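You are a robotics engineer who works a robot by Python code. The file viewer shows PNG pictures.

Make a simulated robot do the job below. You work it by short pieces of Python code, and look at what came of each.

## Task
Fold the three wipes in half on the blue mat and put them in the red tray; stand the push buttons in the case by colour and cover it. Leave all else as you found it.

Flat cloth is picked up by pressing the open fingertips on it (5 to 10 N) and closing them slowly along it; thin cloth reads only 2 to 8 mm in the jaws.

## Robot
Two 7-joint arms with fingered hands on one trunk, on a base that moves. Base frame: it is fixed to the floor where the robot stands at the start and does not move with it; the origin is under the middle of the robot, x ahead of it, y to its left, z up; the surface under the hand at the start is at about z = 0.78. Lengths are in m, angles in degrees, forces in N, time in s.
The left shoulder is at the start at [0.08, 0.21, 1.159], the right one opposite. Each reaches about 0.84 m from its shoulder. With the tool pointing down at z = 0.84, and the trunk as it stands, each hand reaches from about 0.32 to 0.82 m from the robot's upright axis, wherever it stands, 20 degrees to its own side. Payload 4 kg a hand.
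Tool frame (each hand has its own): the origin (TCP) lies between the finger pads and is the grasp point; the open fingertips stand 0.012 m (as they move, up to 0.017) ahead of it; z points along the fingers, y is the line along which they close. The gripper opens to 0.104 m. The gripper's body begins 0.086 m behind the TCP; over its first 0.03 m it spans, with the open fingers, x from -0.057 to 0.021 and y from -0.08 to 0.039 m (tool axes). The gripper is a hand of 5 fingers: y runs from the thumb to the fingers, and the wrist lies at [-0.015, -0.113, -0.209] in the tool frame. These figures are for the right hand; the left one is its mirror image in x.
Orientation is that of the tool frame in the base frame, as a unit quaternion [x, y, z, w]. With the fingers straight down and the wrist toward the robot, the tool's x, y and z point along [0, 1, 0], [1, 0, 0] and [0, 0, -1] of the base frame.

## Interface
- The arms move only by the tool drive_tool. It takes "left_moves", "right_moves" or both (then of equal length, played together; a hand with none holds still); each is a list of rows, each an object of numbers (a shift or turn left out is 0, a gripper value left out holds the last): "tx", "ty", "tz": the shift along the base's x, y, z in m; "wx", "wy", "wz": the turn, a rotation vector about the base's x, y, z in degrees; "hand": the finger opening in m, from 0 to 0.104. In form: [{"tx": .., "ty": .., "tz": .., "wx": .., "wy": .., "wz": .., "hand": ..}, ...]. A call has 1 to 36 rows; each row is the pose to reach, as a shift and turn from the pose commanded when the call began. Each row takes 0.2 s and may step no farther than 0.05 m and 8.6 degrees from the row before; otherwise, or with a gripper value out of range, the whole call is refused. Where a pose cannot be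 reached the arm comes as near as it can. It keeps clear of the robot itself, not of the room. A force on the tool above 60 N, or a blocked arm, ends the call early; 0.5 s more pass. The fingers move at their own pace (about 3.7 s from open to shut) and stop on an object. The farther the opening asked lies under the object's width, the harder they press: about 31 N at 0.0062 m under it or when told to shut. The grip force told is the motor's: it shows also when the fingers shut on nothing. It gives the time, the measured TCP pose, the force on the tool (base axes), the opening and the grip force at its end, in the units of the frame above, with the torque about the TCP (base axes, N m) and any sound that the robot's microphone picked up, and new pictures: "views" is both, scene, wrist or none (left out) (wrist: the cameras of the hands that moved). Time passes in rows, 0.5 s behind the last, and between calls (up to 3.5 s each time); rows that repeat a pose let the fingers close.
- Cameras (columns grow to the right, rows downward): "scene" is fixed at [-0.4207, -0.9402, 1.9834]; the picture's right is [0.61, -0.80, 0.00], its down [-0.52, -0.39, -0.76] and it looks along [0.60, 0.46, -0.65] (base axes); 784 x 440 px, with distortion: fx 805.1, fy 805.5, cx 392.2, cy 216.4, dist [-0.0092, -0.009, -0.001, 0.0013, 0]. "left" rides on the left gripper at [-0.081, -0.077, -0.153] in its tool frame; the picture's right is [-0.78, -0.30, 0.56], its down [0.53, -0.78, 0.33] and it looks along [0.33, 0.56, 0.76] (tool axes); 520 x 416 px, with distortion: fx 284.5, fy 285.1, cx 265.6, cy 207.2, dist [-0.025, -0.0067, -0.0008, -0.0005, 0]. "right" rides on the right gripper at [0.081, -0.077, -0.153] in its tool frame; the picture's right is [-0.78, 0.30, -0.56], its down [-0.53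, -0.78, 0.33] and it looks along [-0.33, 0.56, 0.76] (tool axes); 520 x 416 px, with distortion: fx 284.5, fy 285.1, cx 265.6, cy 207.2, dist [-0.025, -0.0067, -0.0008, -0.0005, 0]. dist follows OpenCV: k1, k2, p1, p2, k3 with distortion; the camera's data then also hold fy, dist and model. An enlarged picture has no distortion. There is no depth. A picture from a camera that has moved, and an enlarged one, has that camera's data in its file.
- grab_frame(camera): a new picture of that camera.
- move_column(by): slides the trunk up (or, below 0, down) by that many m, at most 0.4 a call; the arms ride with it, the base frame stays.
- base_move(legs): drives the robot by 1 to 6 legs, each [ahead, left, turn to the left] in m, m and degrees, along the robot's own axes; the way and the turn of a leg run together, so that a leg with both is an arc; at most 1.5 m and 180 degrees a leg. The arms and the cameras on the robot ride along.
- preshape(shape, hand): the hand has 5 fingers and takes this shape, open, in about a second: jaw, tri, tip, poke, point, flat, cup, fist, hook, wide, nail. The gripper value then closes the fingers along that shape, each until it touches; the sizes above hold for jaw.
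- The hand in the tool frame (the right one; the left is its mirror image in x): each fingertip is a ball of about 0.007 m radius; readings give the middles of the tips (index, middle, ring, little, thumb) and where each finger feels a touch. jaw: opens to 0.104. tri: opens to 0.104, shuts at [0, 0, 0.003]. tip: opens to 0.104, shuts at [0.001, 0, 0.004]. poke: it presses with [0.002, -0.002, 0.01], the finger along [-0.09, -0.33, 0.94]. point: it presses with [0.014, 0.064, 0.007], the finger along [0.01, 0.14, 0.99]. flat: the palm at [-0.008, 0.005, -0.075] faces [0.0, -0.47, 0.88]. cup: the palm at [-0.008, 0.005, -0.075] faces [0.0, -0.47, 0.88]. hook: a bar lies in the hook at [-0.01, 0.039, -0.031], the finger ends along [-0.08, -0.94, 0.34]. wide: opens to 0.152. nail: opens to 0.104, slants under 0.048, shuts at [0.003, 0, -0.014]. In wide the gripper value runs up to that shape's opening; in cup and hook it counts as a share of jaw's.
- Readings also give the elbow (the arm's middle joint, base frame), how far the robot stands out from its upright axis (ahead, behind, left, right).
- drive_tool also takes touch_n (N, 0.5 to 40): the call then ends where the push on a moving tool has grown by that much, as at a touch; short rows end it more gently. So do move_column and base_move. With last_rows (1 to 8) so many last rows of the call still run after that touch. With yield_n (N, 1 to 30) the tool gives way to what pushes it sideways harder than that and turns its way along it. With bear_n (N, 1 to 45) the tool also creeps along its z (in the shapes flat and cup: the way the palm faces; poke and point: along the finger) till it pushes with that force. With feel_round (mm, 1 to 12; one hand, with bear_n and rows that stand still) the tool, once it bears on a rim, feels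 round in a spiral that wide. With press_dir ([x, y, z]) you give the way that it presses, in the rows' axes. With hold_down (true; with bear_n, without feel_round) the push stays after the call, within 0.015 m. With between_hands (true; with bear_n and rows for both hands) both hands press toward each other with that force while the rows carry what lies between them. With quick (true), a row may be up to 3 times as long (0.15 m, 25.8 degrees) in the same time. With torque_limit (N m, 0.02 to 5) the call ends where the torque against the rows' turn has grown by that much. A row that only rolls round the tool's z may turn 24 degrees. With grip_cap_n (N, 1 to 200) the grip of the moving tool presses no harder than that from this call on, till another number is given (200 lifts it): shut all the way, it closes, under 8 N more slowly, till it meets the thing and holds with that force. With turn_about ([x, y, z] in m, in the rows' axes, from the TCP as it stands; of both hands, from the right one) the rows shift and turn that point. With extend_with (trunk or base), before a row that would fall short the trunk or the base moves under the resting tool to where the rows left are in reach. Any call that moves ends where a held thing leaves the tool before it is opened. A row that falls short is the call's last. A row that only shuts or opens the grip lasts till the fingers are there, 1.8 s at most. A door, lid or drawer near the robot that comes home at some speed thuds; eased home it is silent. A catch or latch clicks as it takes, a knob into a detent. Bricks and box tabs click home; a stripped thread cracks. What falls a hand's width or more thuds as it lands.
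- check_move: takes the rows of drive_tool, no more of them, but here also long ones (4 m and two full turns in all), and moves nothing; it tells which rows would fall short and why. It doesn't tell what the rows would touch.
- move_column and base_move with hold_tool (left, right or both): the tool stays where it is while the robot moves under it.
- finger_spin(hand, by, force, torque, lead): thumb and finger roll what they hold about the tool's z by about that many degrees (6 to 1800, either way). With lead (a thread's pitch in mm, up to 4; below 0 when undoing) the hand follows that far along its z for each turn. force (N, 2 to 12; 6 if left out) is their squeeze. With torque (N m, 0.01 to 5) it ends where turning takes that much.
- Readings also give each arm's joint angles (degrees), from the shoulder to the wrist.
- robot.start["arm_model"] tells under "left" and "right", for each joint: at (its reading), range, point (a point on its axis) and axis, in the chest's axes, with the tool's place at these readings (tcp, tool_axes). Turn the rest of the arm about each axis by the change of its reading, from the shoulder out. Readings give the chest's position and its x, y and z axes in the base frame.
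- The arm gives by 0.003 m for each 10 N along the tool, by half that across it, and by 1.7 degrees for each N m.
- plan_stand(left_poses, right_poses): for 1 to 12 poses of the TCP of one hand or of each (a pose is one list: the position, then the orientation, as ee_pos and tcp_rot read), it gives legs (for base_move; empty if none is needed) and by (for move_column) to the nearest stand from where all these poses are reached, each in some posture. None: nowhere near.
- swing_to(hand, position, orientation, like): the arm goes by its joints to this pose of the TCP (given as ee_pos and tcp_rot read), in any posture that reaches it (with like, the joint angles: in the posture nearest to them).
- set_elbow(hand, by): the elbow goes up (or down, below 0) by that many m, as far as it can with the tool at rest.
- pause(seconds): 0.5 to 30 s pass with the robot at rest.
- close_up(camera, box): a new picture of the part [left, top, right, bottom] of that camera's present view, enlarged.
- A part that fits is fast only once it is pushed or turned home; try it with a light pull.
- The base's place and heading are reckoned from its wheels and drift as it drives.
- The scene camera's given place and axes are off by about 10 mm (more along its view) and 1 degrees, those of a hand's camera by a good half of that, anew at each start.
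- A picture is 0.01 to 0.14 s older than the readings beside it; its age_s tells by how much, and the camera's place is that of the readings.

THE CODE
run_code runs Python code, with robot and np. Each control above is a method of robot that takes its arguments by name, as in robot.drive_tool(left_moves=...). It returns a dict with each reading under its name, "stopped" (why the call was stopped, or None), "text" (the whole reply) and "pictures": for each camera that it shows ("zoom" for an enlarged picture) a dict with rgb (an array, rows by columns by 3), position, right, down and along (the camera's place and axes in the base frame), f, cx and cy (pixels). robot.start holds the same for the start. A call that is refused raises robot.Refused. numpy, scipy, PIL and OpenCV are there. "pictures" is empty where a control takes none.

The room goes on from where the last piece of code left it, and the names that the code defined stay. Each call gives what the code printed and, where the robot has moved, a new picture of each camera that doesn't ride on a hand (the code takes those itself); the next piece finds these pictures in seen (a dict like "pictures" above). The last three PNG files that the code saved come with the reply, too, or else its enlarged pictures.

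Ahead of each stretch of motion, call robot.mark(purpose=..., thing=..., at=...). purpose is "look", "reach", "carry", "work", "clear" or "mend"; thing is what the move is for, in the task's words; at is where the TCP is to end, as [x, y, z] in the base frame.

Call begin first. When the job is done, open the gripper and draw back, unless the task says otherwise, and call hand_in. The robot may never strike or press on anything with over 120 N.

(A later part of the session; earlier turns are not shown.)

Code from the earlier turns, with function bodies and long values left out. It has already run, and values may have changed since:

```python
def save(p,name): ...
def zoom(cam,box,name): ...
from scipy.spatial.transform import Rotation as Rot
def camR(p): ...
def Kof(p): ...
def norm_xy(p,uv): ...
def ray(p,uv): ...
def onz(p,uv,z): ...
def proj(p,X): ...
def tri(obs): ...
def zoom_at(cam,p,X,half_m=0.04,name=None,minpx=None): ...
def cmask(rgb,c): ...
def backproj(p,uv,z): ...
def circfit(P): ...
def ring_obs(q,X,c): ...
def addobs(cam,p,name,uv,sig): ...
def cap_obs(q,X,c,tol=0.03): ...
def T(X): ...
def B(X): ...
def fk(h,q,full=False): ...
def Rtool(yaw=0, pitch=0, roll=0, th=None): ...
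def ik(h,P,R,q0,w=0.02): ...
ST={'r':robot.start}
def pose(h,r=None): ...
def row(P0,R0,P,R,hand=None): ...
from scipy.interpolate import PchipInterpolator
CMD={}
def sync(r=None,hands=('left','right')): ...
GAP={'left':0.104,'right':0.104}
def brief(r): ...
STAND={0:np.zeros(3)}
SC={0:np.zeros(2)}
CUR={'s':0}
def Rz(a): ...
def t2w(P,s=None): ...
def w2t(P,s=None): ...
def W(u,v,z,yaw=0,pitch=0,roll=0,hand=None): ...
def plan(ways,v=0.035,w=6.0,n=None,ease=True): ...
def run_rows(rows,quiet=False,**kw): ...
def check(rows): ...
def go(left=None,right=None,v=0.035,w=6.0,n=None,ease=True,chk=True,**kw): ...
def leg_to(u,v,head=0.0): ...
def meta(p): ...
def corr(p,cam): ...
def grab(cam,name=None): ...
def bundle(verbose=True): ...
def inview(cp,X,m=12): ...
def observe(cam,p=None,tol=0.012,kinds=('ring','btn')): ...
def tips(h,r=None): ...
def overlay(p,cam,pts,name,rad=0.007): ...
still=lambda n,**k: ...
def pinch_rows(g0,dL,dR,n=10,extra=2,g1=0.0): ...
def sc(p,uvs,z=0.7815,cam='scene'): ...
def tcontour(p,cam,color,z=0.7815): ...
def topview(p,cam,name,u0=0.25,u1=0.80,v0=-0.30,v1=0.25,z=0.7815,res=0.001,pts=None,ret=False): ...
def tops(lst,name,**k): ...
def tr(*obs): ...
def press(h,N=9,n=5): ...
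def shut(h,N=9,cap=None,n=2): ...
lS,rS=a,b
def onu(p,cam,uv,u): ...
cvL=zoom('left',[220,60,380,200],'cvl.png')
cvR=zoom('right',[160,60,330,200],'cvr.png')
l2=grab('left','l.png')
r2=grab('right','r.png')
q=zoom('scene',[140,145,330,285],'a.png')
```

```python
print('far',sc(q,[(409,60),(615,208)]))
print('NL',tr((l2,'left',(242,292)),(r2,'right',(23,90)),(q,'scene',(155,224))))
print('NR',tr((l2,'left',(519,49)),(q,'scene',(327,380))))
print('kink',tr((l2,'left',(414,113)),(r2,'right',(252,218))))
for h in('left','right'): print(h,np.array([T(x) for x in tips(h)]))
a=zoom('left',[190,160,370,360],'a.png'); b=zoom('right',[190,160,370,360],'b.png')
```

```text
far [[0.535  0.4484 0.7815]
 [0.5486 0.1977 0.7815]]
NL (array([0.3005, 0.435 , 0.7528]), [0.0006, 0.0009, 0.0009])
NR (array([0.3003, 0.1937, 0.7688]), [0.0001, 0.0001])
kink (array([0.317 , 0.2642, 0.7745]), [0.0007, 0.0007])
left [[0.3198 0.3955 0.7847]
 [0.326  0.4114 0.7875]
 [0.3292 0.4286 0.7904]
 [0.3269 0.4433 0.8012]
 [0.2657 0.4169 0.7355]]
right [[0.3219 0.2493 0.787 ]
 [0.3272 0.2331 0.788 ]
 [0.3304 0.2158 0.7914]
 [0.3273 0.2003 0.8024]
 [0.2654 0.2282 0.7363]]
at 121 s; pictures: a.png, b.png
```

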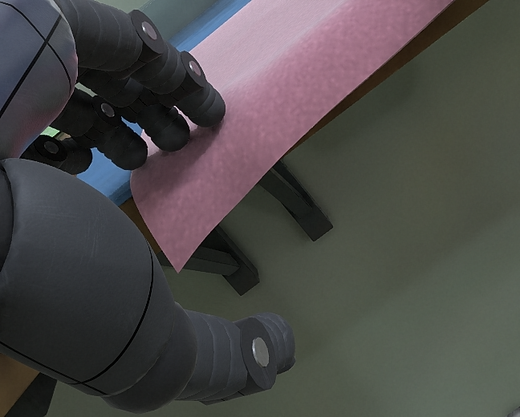

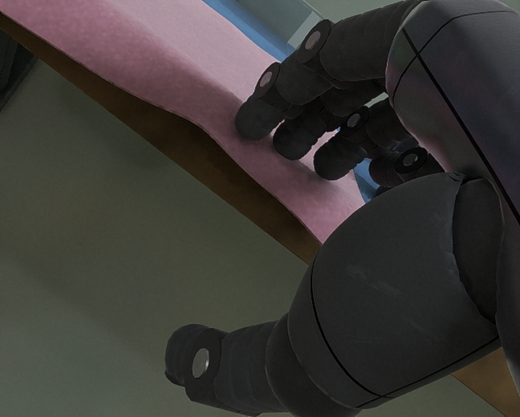

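```python
def plan(ways,v=0.035,w=6.0,n=None,ease=True,gv=None):
    hs=list(ways); K=len(ways[hs[0]]); D={}
    for h in hs:
        P0,R0=CMD[h]; g=GAP[h]; a=[np.r_[0,0,0,0,0,0,g]]
        for P,R,hd in ways[h]:
            g=g if hd is None else hd
            a.append(np.r_[P-P0,np.degrees(Rot.from_matrix(R@R0.T).as_rotvec()),g])
        D[h]=np.array(a)
    vs=np.broadcast_to(v,K)
    c=[max(max(np.linalg.norm(D[h][k+1,:3]-D[h][k,:3])/vs[k],np.linalg.norm(D[h][k+1,3:6]-D[h][k,3:6])/w,abs(D[h][k+1,6]-D[h][k,6])/gv if gv else 0,1e-3) for h in hs) for k in range(K)]
    s=np.r_[0,np.cumsum(c)]; tot=s[-1]
    n=n or int(np.ceil(tot))+(2 if ease else 0)
    while True:
        sp=np.ones(n)
        if ease and n>=4: sp[0]=sp[-1]=0.35; sp[1]=sp[-2]=0.75
        tt=np.cumsum(sp)/sp.sum()*tot; out={}; ok=True
        for h in hs:
            Y=PchipInterpolator(s,D[h],axis=0)(tt) if K>1 else D[h][0]+np.outer(tt/tot,D[h][1]-D[h][0])
            d=np.diff(np.vstack([D[h][0],Y]),axis=0)
            if np.linalg.norm(d[:,:3],axis=1).max()>0.049 or np.linalg.norm(d[:,3:6],axis=1).max()>8.4: ok=False
            use=any(x[2] is not None for x in ways[h])
            out[h]=[dict(tx=float(y[0]),ty=float(y[1]),tz=float(y[2]),wx=float(y[3]),wy=float(y[4]),wz=float(y[5]),**({'hand':float(np.clip(y[6],0,0.104))} if use else {})) for y in Y]
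        if ok: return out
        n+=1
def go(left=None,right=None,v=0.035,w=6.0,n=None,ease=True,chk=True,gv=None,**kw):
    ways={h:x for h,x in(('left',left),('right',right)) if x is not None}
    rows=plan(ways,v,w,n,ease,gv)
    if chk and not check(rows): raise RuntimeError('out of reach')
    return run_rows(rows,**kw)
def WT(u,v,z,yaw,pitch,gap):   # pose from the middle of the thumb tip
    P,R,_=W(u,v,z,yaw,pitch); return (P-R@np.array([0,-(0.008+gap/2),0.003]),R,gap)
def WF(u,v,z,yaw,pitch,gap):   # pose from the point between index and middle tips
    P,R,_=W(u,v,z,yaw,pitch); return (P-R@np.array([0,(0.007+gap/2),0.004]),R,gap)
robot.mark(purpose='reach',thing='pink wipe: clamp the near hem',at=[float(x) for x in WT(0.304,0.412,0.779,-15,45,0)[0]])
r=go(left=[WT(0.275,0.416,0.739,-15,44,0.065),WT(0.311,0.413,0.741,-15,45,0.062),WT(0.311,0.413,0.768,-15,45,0.045),WT(0.304,0.413,0.779,-15,45,0.028)],
     right=[WT(0.275,0.229,0.740,15,44,0.065),WT(0.311,0.230,0.746,15,45,0.062),WT(0.312,0.230,0.770,15,45,0.045),WT(0.312,0.230,0.779,15,45,0.028)],v=0.014,gv=0.005,ease=False,grip_cap_n=13)
a=zoom('left',[190,160,370,360],'a.png'); b=zoom('right',[190,160,370,360],'b.png')
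```

```text
t=124.0 stopped=None
 left T[0.3162 0.4097 0.797 ] F[ 1.1 -0.2 -1.2] gap 0.0277 grip 0.0 q[ -17  -37   36  105  120  -35 -106]
 right T[0.3246 0.2341 0.7969] F[ 0.5 -0.3 -0.7] gap 0.0284 grip 0.0 q[ 11 -16 -63  93 -96 -37  87]
at 124 s; pictures: scene, a.png, b.png
```

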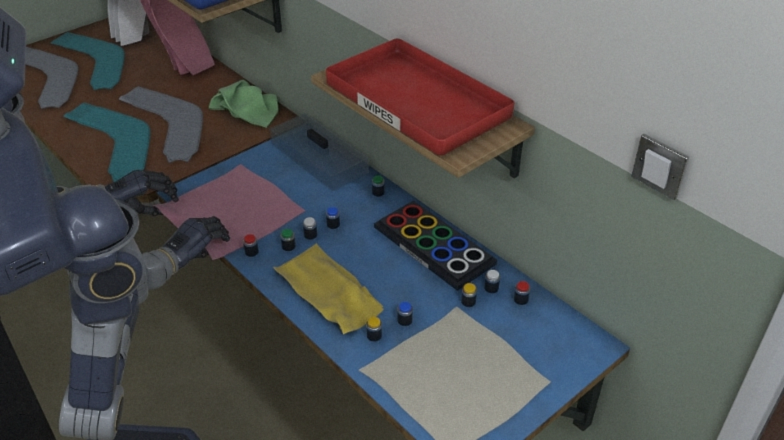

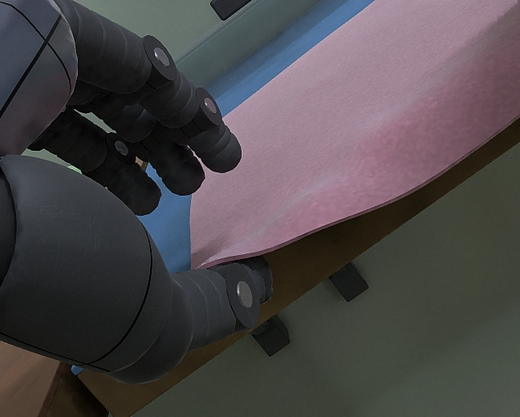

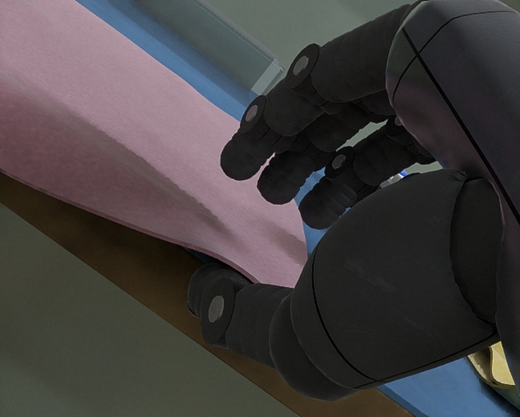

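```python
r=go(left=[WT(0.305,0.413,0.781,-15,45,0.0)],right=[WT(0.315,0.230,0.783,15,45,0.0)],n=6,ease=False,grip_cap_n=13)
print(r['left_fingertips'],r['right_fingertips'])
a=zoom('left',[190,160,370,360],'a.png'); b=zoom('right',[190,160,370,360],'b.png')
```

```text
t=126.1 stopped=None
 left T[0.3081 0.4126 0.7886] F[ 0.7  1.2 -0.3] gap 0.0000 grip 0.0 q[ -14  -37   35  103  121  -37 -108]
 right T[0.3179 0.2315 0.791 ] F[ 0.9  0.7 -0.1] gap 0.0000 grip 0.1 q[  9 -17 -60  92 -99 -37  89]
[[-0.0052, 0.007, 0.005], [0.0112, 0.0047, 0.0038], [0.0284, 0.0006, 0.0001], [0.043, 0.0027, -0.0124], [-0.0006, -0.0077, 0.0043]] [[0.0054, 0.0045, 0.0051], [-0.0108, 0.0043, 0.0049], [-0.0285, 0.0006, -0.0002], [-0.0425, 0.0034, -0.0119], [0.0001, -0.0114, 0.0042]]
at 127 s; pictures: scene, a.png, b.png
```

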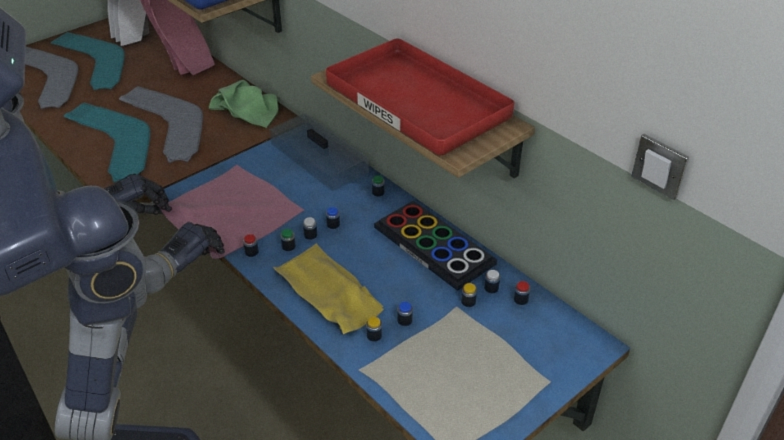

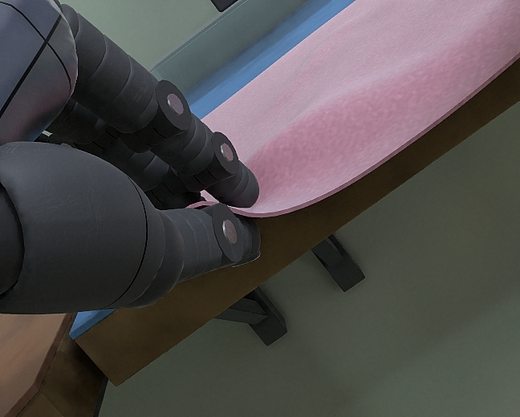

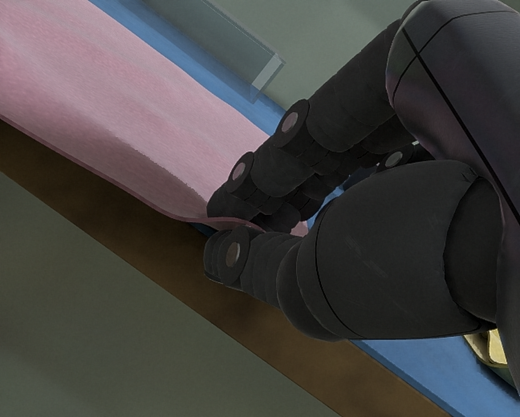

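```python
r=run_rows({'left':still(2,hand=0.0),'right':still(2,hand=0.0)},grip_cap_n=13)
print(r['left_fingertips'],r['right_fingertips'])
a=zoom('left',[190,160,370,360],'a.png'); b=zoom('right',[190,160,370,360],'b.png')
```

```text
t=127.8 stopped=None
 left T[0.3074 0.4122 0.7892] F[ 0.2  1.4 -0.3] gap 0.0000 grip 12.4 q[ -14  -37   35  103  121  -37 -108]
 right T[0.3179 0.2315 0.7915] F[1.2 1.  1.1] gap 0.0000 grip 13.3 q[  9 -17 -60  92 -99 -37  89]
[[-0.0073, 0.006, 0.0047], [0.012, -0.001, 0.0041], [0.0282, -0.0014, 0.0014], [0.0434, 0.0024, -0.012], [0.0005, -0.0067, 0.0041]] [[0.0039, 0.0042, 0.0044], [-0.0117, 0.004, 0.0049], [-0.0276, 0.0003, -0.0005], [-0.0427, 0.0012, -0.0118], [-0.0009, -0.01, 0.0032]]
at 128 s; pictures: scene, a.png, b.png
```

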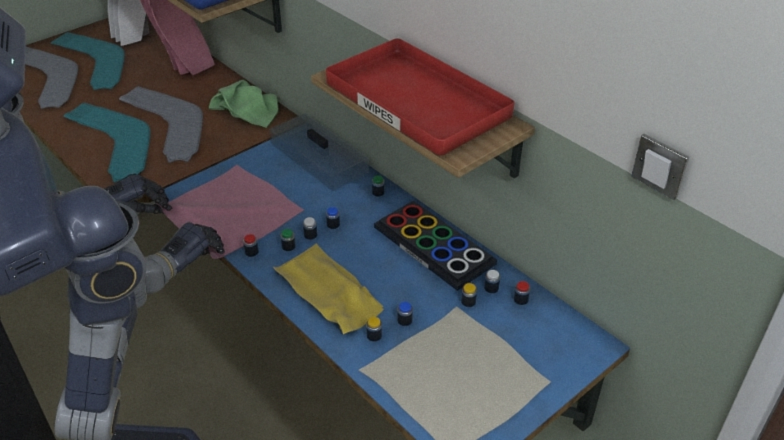

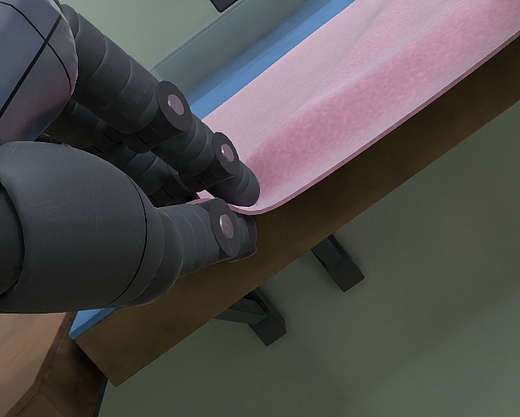

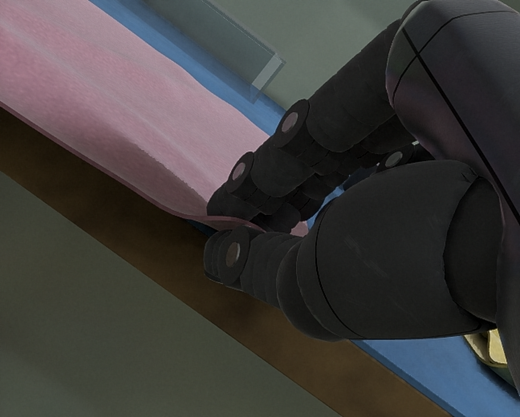

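```python
robot.mark(purpose='work',thing='pink wipe: fold in half',at=[float(x) for x in W(0.512,0.421,0.80)[0]])
r=go(left=[W(0.320,0.413,0.825,-15,42),W(0.358,0.415,0.862,-14,33),W(0.415,0.417,0.868,-13,21),W(0.47,0.419,0.843,-12,9),W(0.502,0.421,0.805,-11,0)],
     right=[W(0.331,0.232,0.827,15,42),W(0.370,0.233,0.865,15,33),W(0.428,0.234,0.872,15,21),W(0.485,0.235,0.846,15,9),W(0.518,0.2365,0.805,15,0)],v=0.02,w=5)
print(r['left_fingertips'],r['right_fingertips'],r['left_elbow'],r['right_elbow'])
l2=grab('left','l.png'); r2=grab('right','r.png'); q=zoom('scene',[170,125,340,255],'a.png')
```

```text
t=132.8 stopped=None
 left T[0.5022 0.4208 0.8044] F[ 0.3 -3.   0.9] gap 0.0000 grip 13.1 q[  1  30  21  83  10 -80 -33]
 right T[0.5177 0.2399 0.8069] F[-1.9  2.5 -2.4] gap 0.0000 grip 12.8 q[-12  51 -45  60  12 -69  38]
[[-0.0073, 0.006, 0.0047], [0.012, -0.001, 0.0041], [0.0282, -0.0014, 0.0014], [0.0434, 0.0024, -0.012], [-0.0001, -0.0047, 0.0032]] [[0.0039, 0.0042, 0.0044], [-0.0125, 0.0026, 0.0063], [-0.0276, 0.0003, -0.0005], [-0.0427, 0.0012, -0.0118], [-0.0011, -0.0082, 0.0045]] [0.207, 0.306, 0.888] [0.218, -0.085, 0.956]
at 133 s; pictures: scene, l.png, r.png, a.png
```

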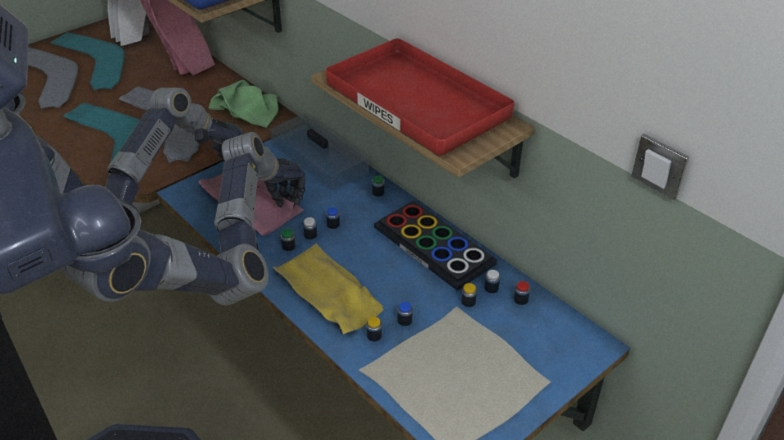

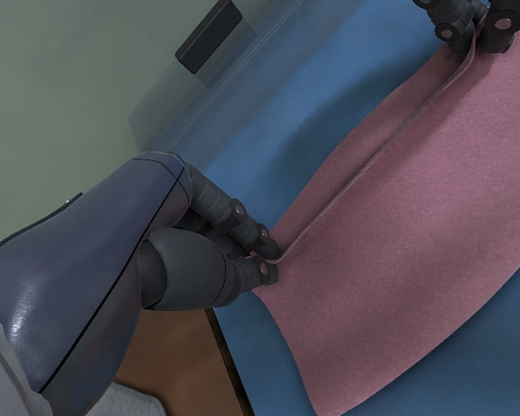

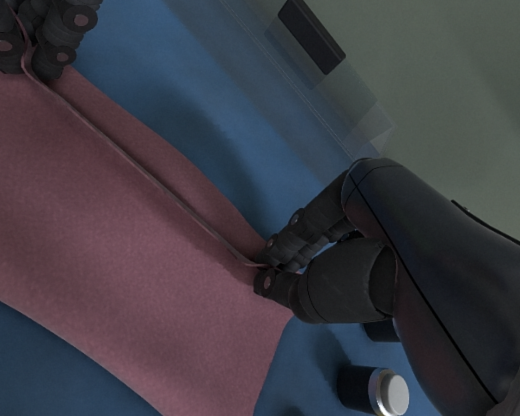

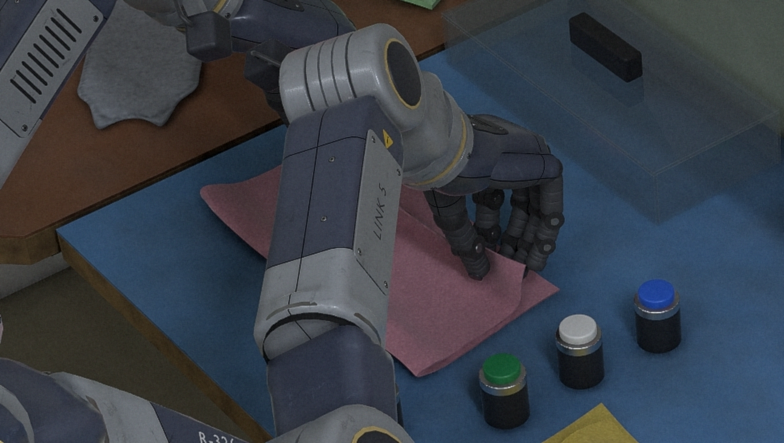

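```python
print('FR',sc(q,[(560,290)]),'fold R',sc(q,[(417,376)],0.785),'fold L',sc(q,[(200,192)],0.787), sc(l2,[(316,415)],0.787,'left'))
print('hem L cam',sc(l2,[(272,222),(350,133),(440,44)],0.7815,'left')); print('hem R cam',sc(r2,[(75,70),(170,142),(262,238)],0.7815,'right'))
print('TR',[sc(q,[(524,265)],z) for z in(0.80,0.81,0.815)])
cv2L=zoom('left',[110,0,370,200],'cvl.png'); cv2R=zoom('right',[150,0,420,200],'cvr.png')
```

```text
FR [[0.5481 0.2012 0.7815]] fold R [[0.4237 0.1891 0.785 ]] fold L [[0.4181 0.4488 0.787 ]] [[0.4177 0.4448 0.787 ]]
hem L cam [[0.5355 0.4066 0.7815]
 [0.5457 0.3196 0.7815]
 [0.5474 0.2367 0.7815]]
hem R cam [[0.5304 0.4182 0.7815]
 [0.5451 0.3467 0.7815]
 [0.5448 0.2493 0.7815]]
TR [array([[0.5333, 0.2197, 0.8   ]]), array([[0.5268, 0.2094, 0.81  ]]), array([[0.5235, 0.2042, 0.815 ]])]
at 133 s; pictures: cvl.png, cvr.png
```

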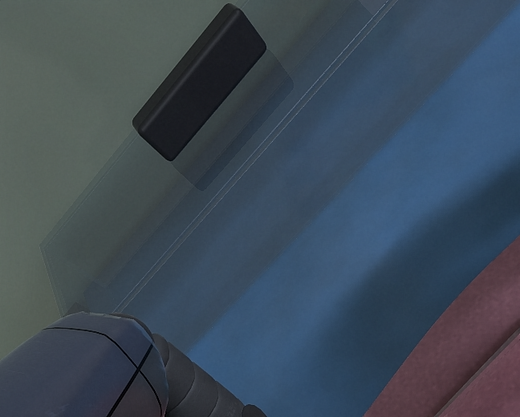

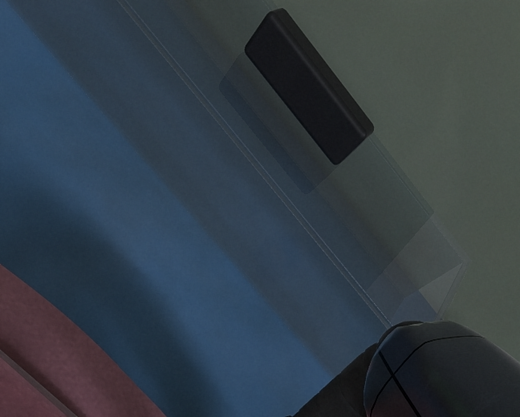

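```python
r=go(left=[W(0.499,0.420,0.799,-11,0,hand=0.004),W(0.503,0.420,0.799,-11,0,hand=0.028)],right=[W(0.520,0.240,0.799,15,0,hand=0.004),W(0.523,0.240,0.799,15,0,hand=0.028)],n=6,ease=False)
robot.mark(purpose='clear',thing='pink wipe',at=[float(x) for x in W(0.48,0.40,0.90)[0]])
r=go(left=[W(0.520,0.420,0.818,-11,2,hand=0.04),W(0.50,0.41,0.87,-13,10,hand=0.055),W(0.46,0.39,0.90,-15,18,hand=0.06)],right=[W(0.540,0.240,0.818,15,2,hand=0.04),W(0.515,0.225,0.87,15,10,hand=0.055),W(0.46,0.19,0.90,15,18,hand=0.06)],v=[0.012,0.03,0.035])
l2=grab('left','l.png'); r2=grab('right','r.png')
tops([(l2,'left'),(r2,'right')],'t.png',u0=0.36,u1=0.60,v0=0.14,v1=0.49,z=0.784,res=0.0006)
```

```text
t=135.3 stopped=None
 left T[0.503  0.4204 0.7985] F[0.5 2.2 0.5] gap 0.0277 grip 0.1 q[  1  30  21  83  10 -79 -33]
 right T[0.5237 0.2407 0.7989] F[-1.5 -1.9 -3.3] gap 0.0292 grip 0.0 q[-13  51 -45  57  11 -67  38]
t=137.6 stopped=None
 left T[0.4602 0.3898 0.9001] F[ 0.7  1.2 -0.3] gap 0.0590 grip 0.1 q[ -1  20  24 109  25 -82 -34]
 right T[0.4606 0.1898 0.9002] F[ 1.1 -1.  -1.3] gap 0.0580 grip 0.0 q[  2  36 -52  98  -5 -76  40]
at 138 s; pictures: scene, l.png, r.png, t.png
```

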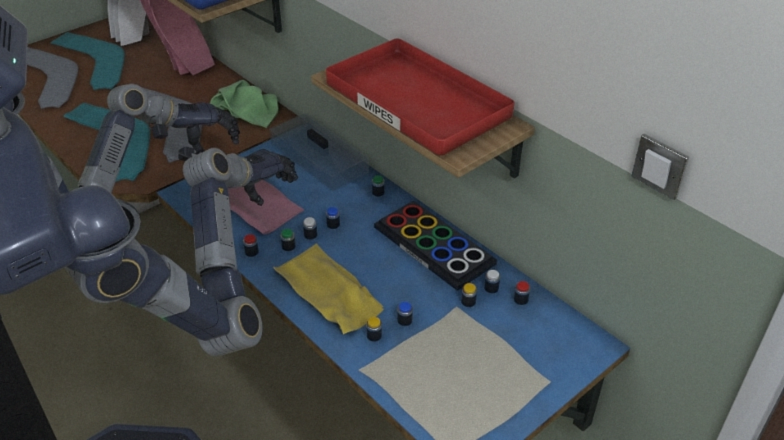

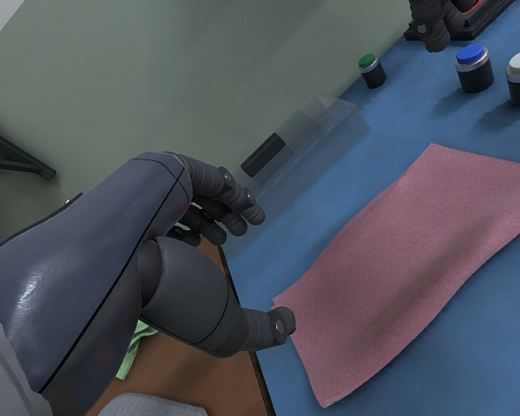

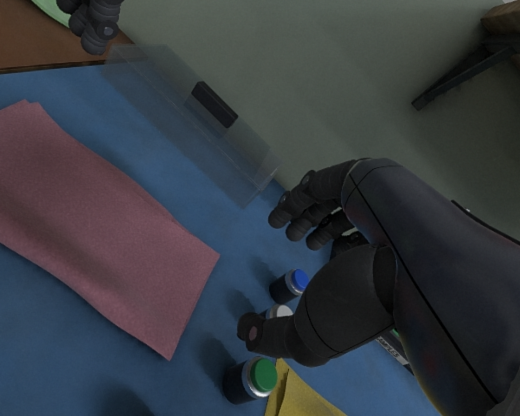

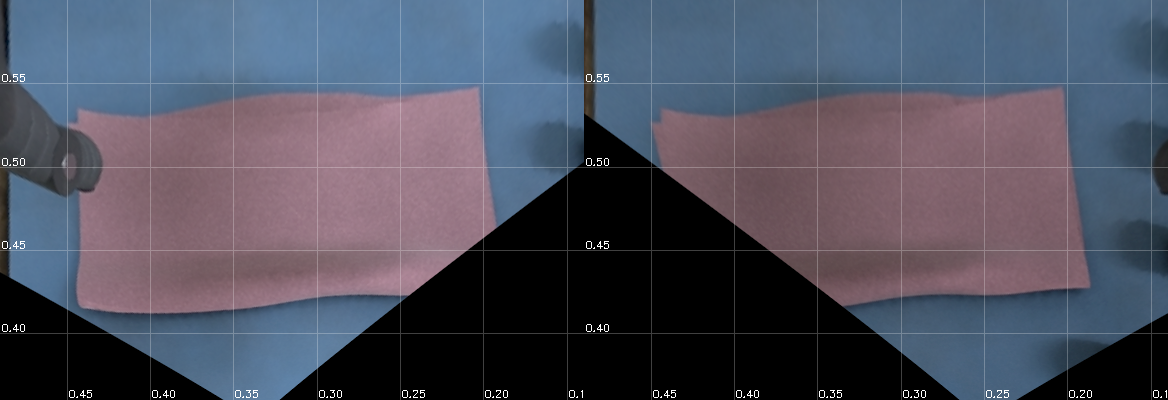

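```python
cv3L=zoom('left',[215,70,395,240],'cvl.png'); cv3R=zoom('right',[80,25,300,220],'cvr.png')
for p in (cvL,cvR,cv2L,cv2R,cv3L,cv3R,lS,rS): p['stand']=1
observe('left'); observe('right'); bundle()
robot.mark(purpose='reach',thing='white wipe',at=[float(x) for x in B([0.345,-0.465,0.77])])
r=robot.base_move(legs=[leg_to(-0.07,-0.20)])
def newstand(r):
    s=max(STAND)+1; prev=CUR['s']; c=np.array(r['robot x, y, heading'][:2])
    d=t2w([*c,0],prev)[:2]-c; STAND[s]=np.array([d[0],d[1],STAND[prev][2]]); SC[s]=c; CUR['s']=s; sync(r); brief(r); print(r['robot x, y, heading'])
newstand(r)
observe('left',tol=0.02); observe('right',tol=0.02); bundle()
l2=grab('left','l.png'); r2=grab('right','r.png')
```

```text
left [('btn_blue_L', np.float64(1.7)), ('btn_green_B', np.float64(2.8))]
right [('btn_blue_L', np.float64(1.1)), ('btn_green_L', np.float64(0.4))]
scene [-7.9  2.5  2.7] [ 0.1  -0.25 -0.37] sd [4.1 3.7 3.9] [0.12 0.15 0.12]
left [ 0.9 -0.8  1.8] [ 0.03  0.31 -0.05] sd [1.7 1.8 1.5] [0.12 0.12 0.11]
right [-3.3 -2.4  0.3] [ 0.55 -0.15 -0.17] sd [1.8 1.8 1.4] [0.14 0.11 0.11]
{'ring': 0.8047, 'btn': 0.8213, 'cl': 0.7815} [0.001  0.001  0.0008] {1: array([0.03, 2.51, 0.22])}
rms 0.2611644283855527
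t=140.2 stopped=None
 left T[0.4629 0.0568 0.9001] F[0.  0.7 0.1] gap 0.0590 grip 0.1 q[ -1  20  24 109  25 -82 -34]
 right T[ 0.4627 -0.1429  0.9006] F[-0.7  0.2 -2.4] gap 0.0580 grip 0.0 q[  2  36 -52  98  -5 -77  40]
[-0.1086, -0.1785, -11.1]
left [('btn_blue_L', np.float64(5.1)), ('btn_green_L', np.float64(5.5)), ('ring_blue_f', np.float64(5.1)), ('ring_blue_n', np.float64(5.2)), ('ring_green_f', np.float64(5.2)), ('ring_green_n', np.float64(5.2)), ('ring_red_f', np.float64(5.1)), ('ring_red_n', np.float64(5.2)), ('ring_white_f', np.float64(5.1)), ('ring_white_n', np.float64(5.1)), ('ring_yellow_f', np.float64(5.1)), ('ring_yellow_n', np.float64(5.2))]
right [('btn_blue_L', np.float64(6.2)), ('btn_green_B', np.float64(6.2)), ('btn_yellow_M', np.float64(4.5)), ('ring_blue_f', np.float64(5.0)), ('ring_blue_n', np.float64(5.0)), ('ring_green_f', np.float64(5.3)), ('ring_green_n', np.float64(5.2)), ('ring_red_f', np.float64(5.7)), ('ring_red_n', np.float64(5.7)), ('ring_yellow_f', np.float64(5.4)), ('ring_yellow_n', np.float64(5.4))]
scene [-7.4  3.1  2.6] [ 0.11 -0.25 -0.38] sd [4.  3.6 3.6] [0.12 0.14 0.11]
left [ 1.4 -1.1  1.5] [ 0.02  0.29 -0.06] sd [1.5 1.5 1.2] [0.11 0.11 0.1 ]
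right [-3.1 -1.7  0.5] [ 0.58 -0.15 -0.19] sd [1.5 1.5 1.2] [0.12 0.11 0.1 ]
{'ring': 0.8047, 'btn': 0.8214, 'cl': 0.7815} [0.0009 0.001  0.0008] {1: array([0.18, 2.41, 0.22]), 2: array([-0.39, -3.2 ,  0.28])}
rms 0.2629051475248417
at 140 s; pictures: scene, cvr.png, l.png, r.png
```

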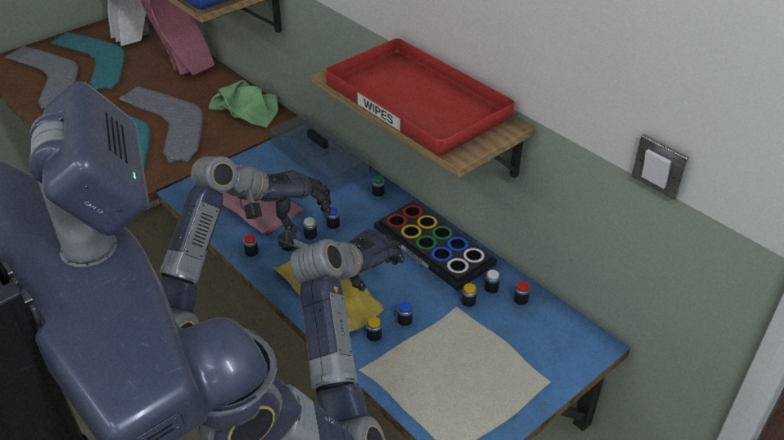

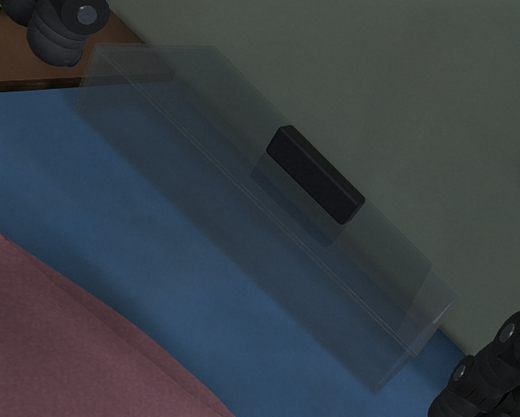

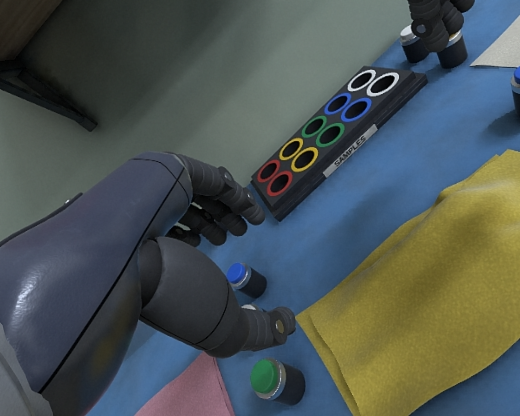

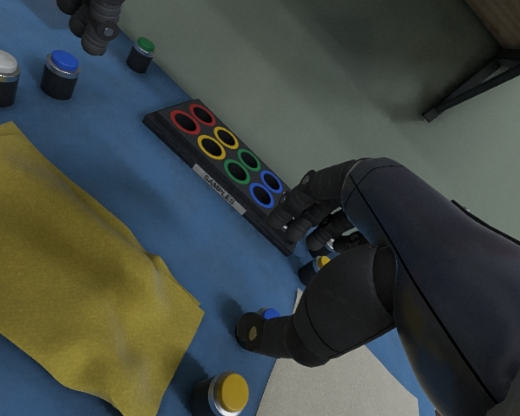

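```python
sync()
r=go(left=[W(0.42,-0.12,0.905,-15,27,hand=0.075),W(0.365,-0.268,0.85,-15,38,hand=0.092),WF(0.390,-0.296,0.815,-15,40,0.095),WF(0.404,-0.296,0.797,-15,40,0.095)],
     right=[W(0.42,-0.32,0.905,15,27,hand=0.075),W(0.365,-0.455,0.85,15,38,hand=0.092),WF(0.390,-0.455,0.815,15,40,0.095),WF(0.404,-0.455,0.797,15,40,0.095)],v=[0.04,0.04,0.025,0.012])
print(r['left_elbow'],r['right_elbow'])
for h in('left','right'): print(h,np.array([T(x) for x in tips(h)]))
l2=grab('left','l.png'); r2=grab('right','r.png')
```

```text
t=144.5 stopped=None
 left T[ 0.3611 -0.2843  0.7651] F[ 0.4  0.1 -1.2] gap 0.0968 grip 0.0 q[-43  -4 -14  88 -77 -42  83]
 right T[ 0.3611 -0.4664  0.7652] F[-1.   0.1 -0.8] gap 0.0925 grip 0.0 q[ 60 -18 -12 100  76 -62 -92]
[-0.004, 0.045, 0.8599] [-0.109, -0.296, 0.879]
left [[ 0.4032 -0.3019  0.7978]
 [ 0.4063 -0.2846  0.7971]
 [ 0.4084 -0.2698  0.8001]
 [ 0.4004 -0.2506  0.8115]
 [ 0.3227 -0.2738  0.7275]]
right [[ 0.4017 -0.4497  0.7967]
 [ 0.4069 -0.4662  0.7968]
 [ 0.4093 -0.4836  0.8004]
 [ 0.401  -0.5003  0.8131]
 [ 0.3223 -0.4778  0.7275]]
at 144 s; pictures: scene, l.png, r.png
```

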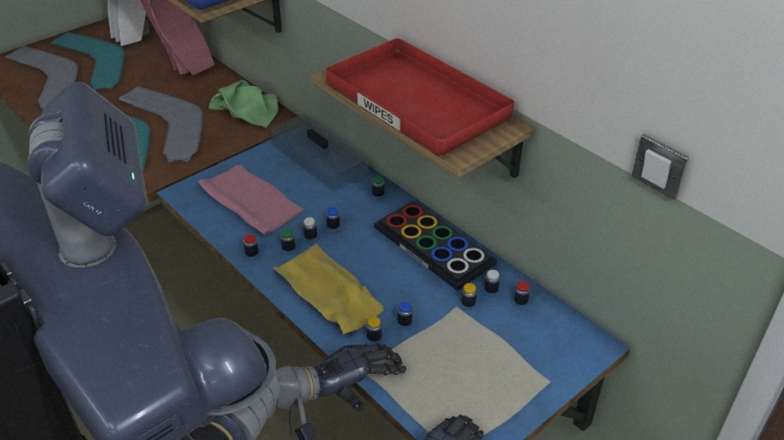

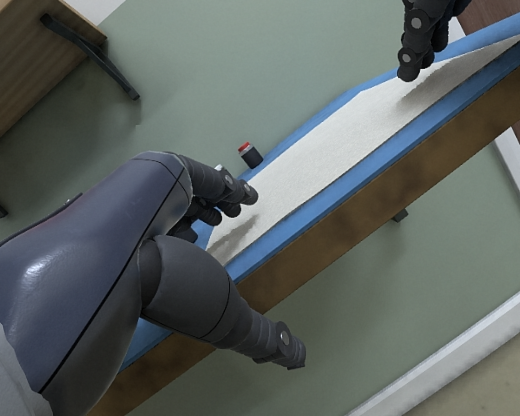

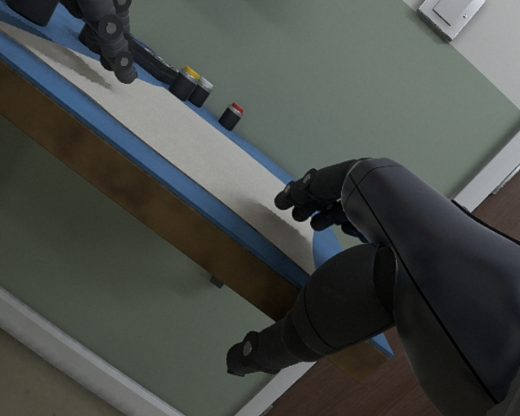

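```python
robot.mark(purpose='work',thing='white wipe: slide the hem to the edge',at=[float(x) for x in WF(0.325,-0.455,0.785,15,40,0.095)[0]])
r=go(left=[WF(0.411,-0.296,0.7805,-15,40,0.095)],right=[WF(0.411,-0.455,0.7805,15,40,0.095)],n=4)
r=go(left=[WF(0.355,-0.296,0.7805,-15,40,0.095)],right=[WF(0.355,-0.455,0.7805,15,40,0.095)],n=15,ease=False)
l2=grab('left','l.png'); r2=grab('right','r.png'); q=zoom('scene',[350,295,570,440],'a.png')
```

```text
t=145.7 stopped=None
 left T[ 0.3663 -0.2843  0.7533] F[-1.1  0.6  4.7] gap 0.0950 grip 0.1 q[-43  -3 -13  85 -81 -40  88]
 right T[ 0.3664 -0.4662  0.7533] F[-5.   0.5  6.9] gap 0.0936 grip 0.1 q[ 60 -17 -12  95  79 -60 -96]
t=149.2 stopped=None
 left T[ 0.315  -0.2829  0.7542] F[ 5.8 -0.4  7.4] gap 0.0965 grip 0.0 q[-46  -8 -18  89 -84 -49  91]
 right T[ 0.3145 -0.4653  0.7544] F[ 8.  -1.8 10.2] gap 0.0940 grip 0.1 q[  63  -24   -5  100   80  -71 -101]
at 149 s; pictures: scene, l.png, r.png, a.png
```

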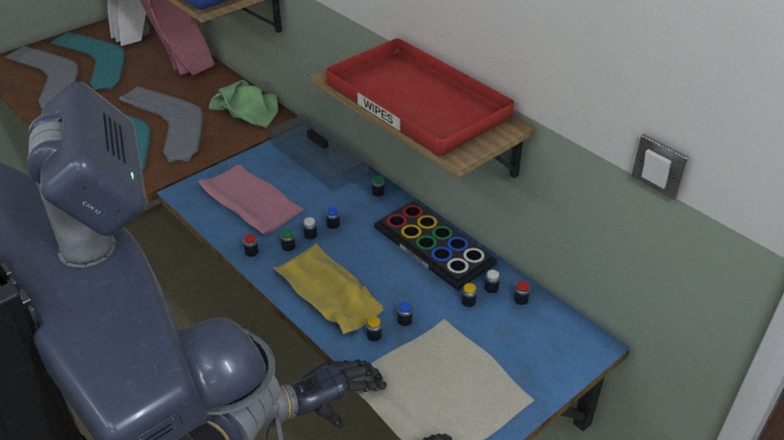

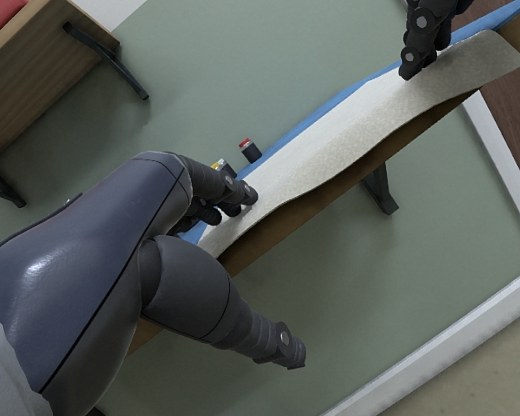

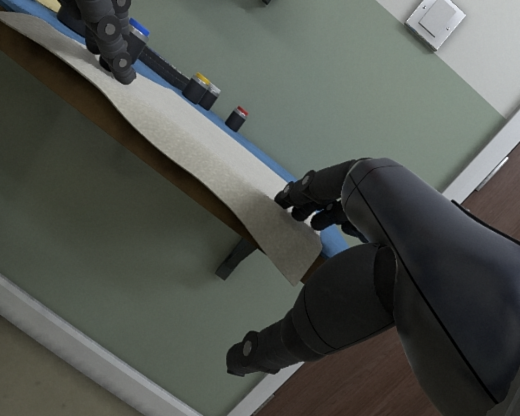

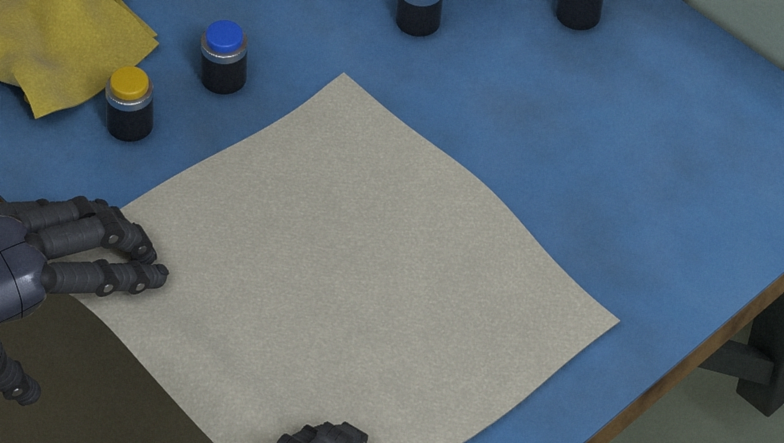

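```python
print('far',sc(q,[(344,72),(620,321)]))
def epi(pA,cA,uvA,pB,cB,poly):
    poly=np.array(poly,float); best=None
    for i in range(len(poly)-1):
        for t in np.linspace(0,1,21):
            X,e=tr((pA,cA,uvA),(pB,cB,poly[i]*(1-t)+poly[i+1]*t))
            if best is None or e[0]<best[1][0]: best=(X,e)
    return best
print('NR',tr((l2,'left',(520,68)),(r2,'right',(295,286))))
for uv in [(218,256),(250,228),(275,208)]: print('left hem',[sc(l2,[uv],z,'left').round(3) for z in (0.765,0.773,0.78)])
print('NR by z',[sc(r2,[(295,286)],z,'right').round(3) for z in (0.745,0.755,0.765)])
a=zoom('left',[170,160,350,340],'a.png'); b=zoom('right',[190,160,370,340],'b.png')
```

```text
far [[ 0.5576 -0.2526  0.7815]
 [ 0.543  -0.5021  0.7815]]
NR (array([ 0.3198, -0.4873,  0.7507]), [0.0001, 0.0001])
left hem [array([[ 0.354, -0.251,  0.765]]), array([[ 0.323, -0.261,  0.773]]), array([[ 0.296, -0.27 ,  0.78 ]])]
left hem [array([[ 0.362, -0.283,  0.765]]), array([[ 0.33 , -0.289,  0.773]]), array([[ 0.302, -0.294,  0.78 ]])]
left hem [array([[ 0.364, -0.308,  0.765]]), array([[ 0.332, -0.311,  0.773]]), array([[ 0.303, -0.312,  0.78 ]])]
NR by z [array([[ 0.335, -0.493,  0.745]]), array([[ 0.309, -0.483,  0.755]]), array([[ 0.283, -0.474,  0.765]])]
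at 149 s; pictures: a.png, b.png
```

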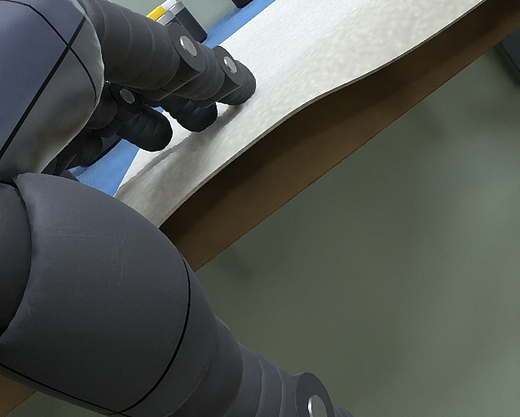

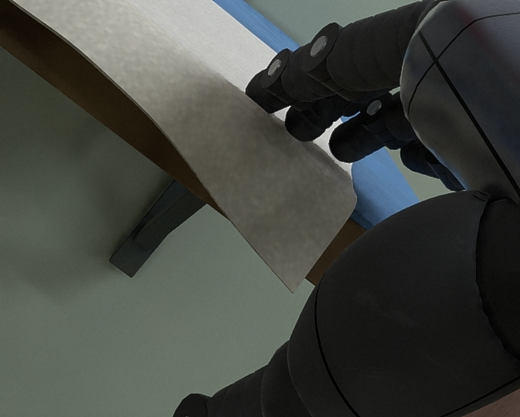

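```python
r=go(left=[WF(0.344,-0.296,0.7805,-15,40,0.095)],right=[WF(0.369,-0.455,0.7808,15,40,0.095)],n=4,ease=False)
r=go(left=[WF(0.347,-0.296,0.797,-15,42,0.09)],right=[WF(0.365,-0.455,0.797,15,42,0.09)],n=2,ease=False)
l2=grab('left','l.png'); r2=grab('right','r.png'); q=zoom('scene',[350,295,570,440],'a.png')
```

```text
t=150.7 stopped=None
 left T[ 0.3016 -0.2834  0.7549] F[3.3 1.  6.7] gap 0.0947 grip 0.0 q[-47  -9 -19  90 -84 -51  92]
 right T[ 0.3223 -0.4652  0.7573] F[-7.3  2.1 12.4] gap 0.0896 grip 0.1 q[  62  -23   -6   99   80  -69 -101]
t=152.1 stopped=None
 left T[ 0.3071 -0.2848  0.7659] F[ 1.4  0.  -0.9] gap 0.0929 grip 12.6 q[-47  -9 -19  91 -84 -51  90]
 right T[ 0.3247 -0.4646  0.7656] F[-0.4 -0.4 -2.3] gap 0.0893 grip 0.1 q[ 62 -23  -6 101  80 -69 -99]
at 153 s; pictures: scene, l.png, r.png, a.png
```

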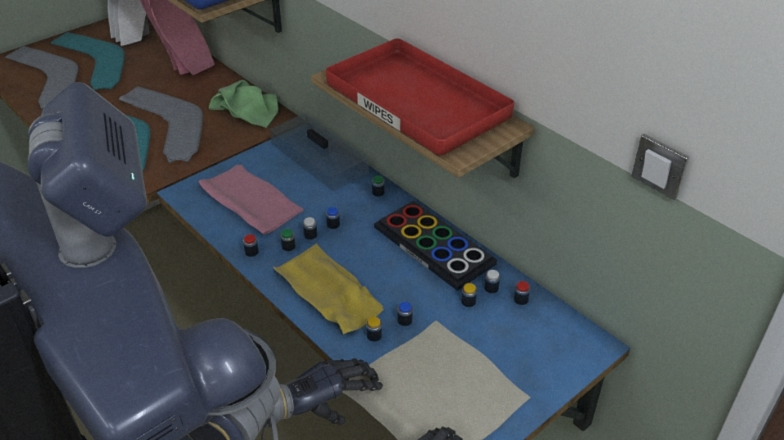

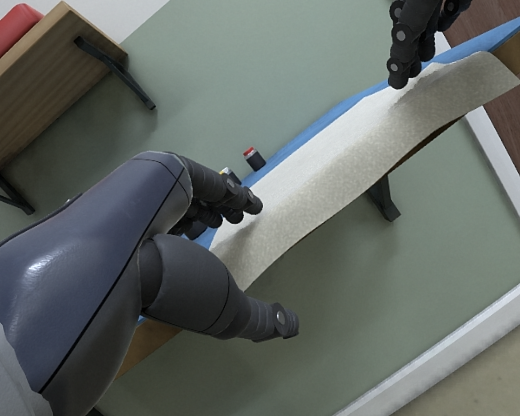

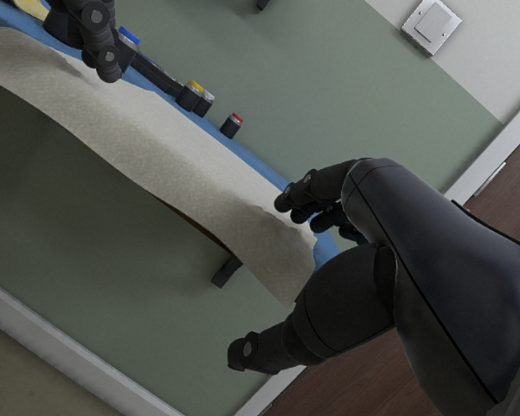

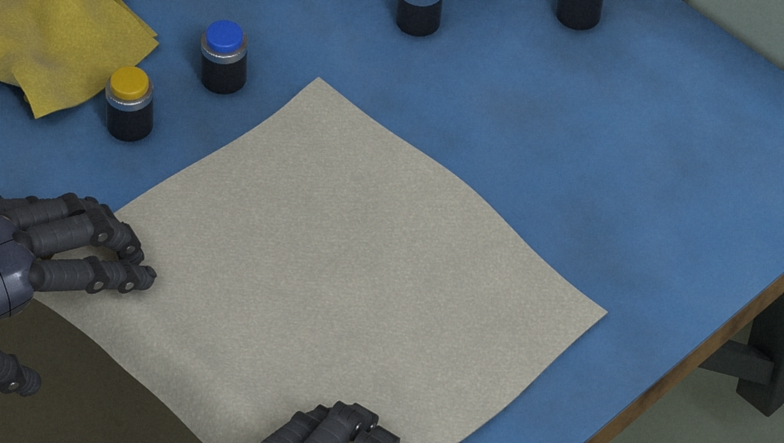

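```python
print('far',sc(q,[(318,77),(608,313)]))
for h in('left','right'): print(h,np.array([T(x) for x in tips(h)]),ST['r'][h+'_fingertips'])
def hemprof(p,cam,uv):
    o,d=ray(corr(p,cam),uv); o=T(o); d=T(d)
    return [(o+d*(u-o[0])/d[0]).round(3).tolist() for u in (0.29,0.30,0.31,0.32)]
for uv in [(243,291),(280,256),(330,217),(400,161)]: print('L',uv,hemprof(l2,'left',uv))
for uv in [(288,307),(260,282),(235,256),(160,198)]: print('R',uv,hemprof(r2,'right',uv))
print(tr((l2,'left',(520,82)),(r2,'right',(288,307))))
a=zoom('left',[170,180,350,360],'a.png'); b=zoom('right',[190,180,370,380],'b.png'); c=zoom('scene',[300,345,430,440],'c.png')
```

```text
far [[ 0.5418 -0.2446  0.7815]
 [ 0.5421 -0.4936  0.7815]]
left [[ 0.3452 -0.301   0.7955]
 [ 0.3489 -0.2834  0.7962]
 [ 0.3493 -0.268   0.7988]
 [ 0.3439 -0.2502  0.8099]
 [ 0.2759 -0.2768  0.7317]] [[-0.0058, 0.0503, 0.0053], [0.0121, 0.0501, 0.0042], [0.0271, 0.0491, -0.0001], [0.043, 0.0492, -0.0148], [-0.0003, -0.0468, 0.004]]
right [[ 0.363  -0.4489  0.7979]
 [ 0.3679 -0.4648  0.7976]
 [ 0.3698 -0.4817  0.8005]
 [ 0.362  -0.4991  0.8119]
 [ 0.2894 -0.4745  0.7282]] [[0.0054, 0.0521, 0.0034], [-0.0113, 0.0524, 0.004], [-0.0281, 0.0525, 0.0001], [-0.0429, 0.0512, -0.0164], [-0.0005, -0.0522, 0.0034]]
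L (243, 291) [[0.29, -0.268, 0.764], [0.3, -0.265, 0.76], [0.31, -0.261, 0.756], [0.32, -0.258, 0.752]]
L (280, 256) [[0.29, -0.299, 0.768], [0.3, -0.297, 0.764], [0.31, -0.296, 0.76], [0.32, -0.294, 0.756]]
L (330, 217) [[0.29, -0.336, 0.769], [0.3, -0.337, 0.765], [0.31, -0.337, 0.761], [0.32, -0.338, 0.757]]
L (400, 161) [[0.29, -0.386, 0.77], [0.3, -0.39, 0.766], [0.31, -0.394, 0.762], [0.32, -0.398, 0.759]]
R (288, 307) [[0.29, -0.477, 0.765], [0.3, -0.481, 0.76], [0.31, -0.485, 0.755], [0.32, -0.489, 0.751]]
R (260, 282) [[0.29, -0.457, 0.766], [0.3, -0.459, 0.762], [0.31, -0.462, 0.758], [0.32, -0.464, 0.753]]
R (235, 256) [[0.29, -0.438, 0.77], [0.3, -0.439, 0.766], [0.31, -0.44, 0.761], [0.32, -0.441, 0.757]]
R (160, 198) [[0.29, -0.39, 0.77], [0.3, -0.387, 0.766], [0.31, -0.385, 0.762], [0.32, -0.382, 0.758]]
(array([ 0.3123, -0.4859,  0.7543]), [0.0001, 0.0001])
at 153 s; pictures: a.png, b.png, c.png
```

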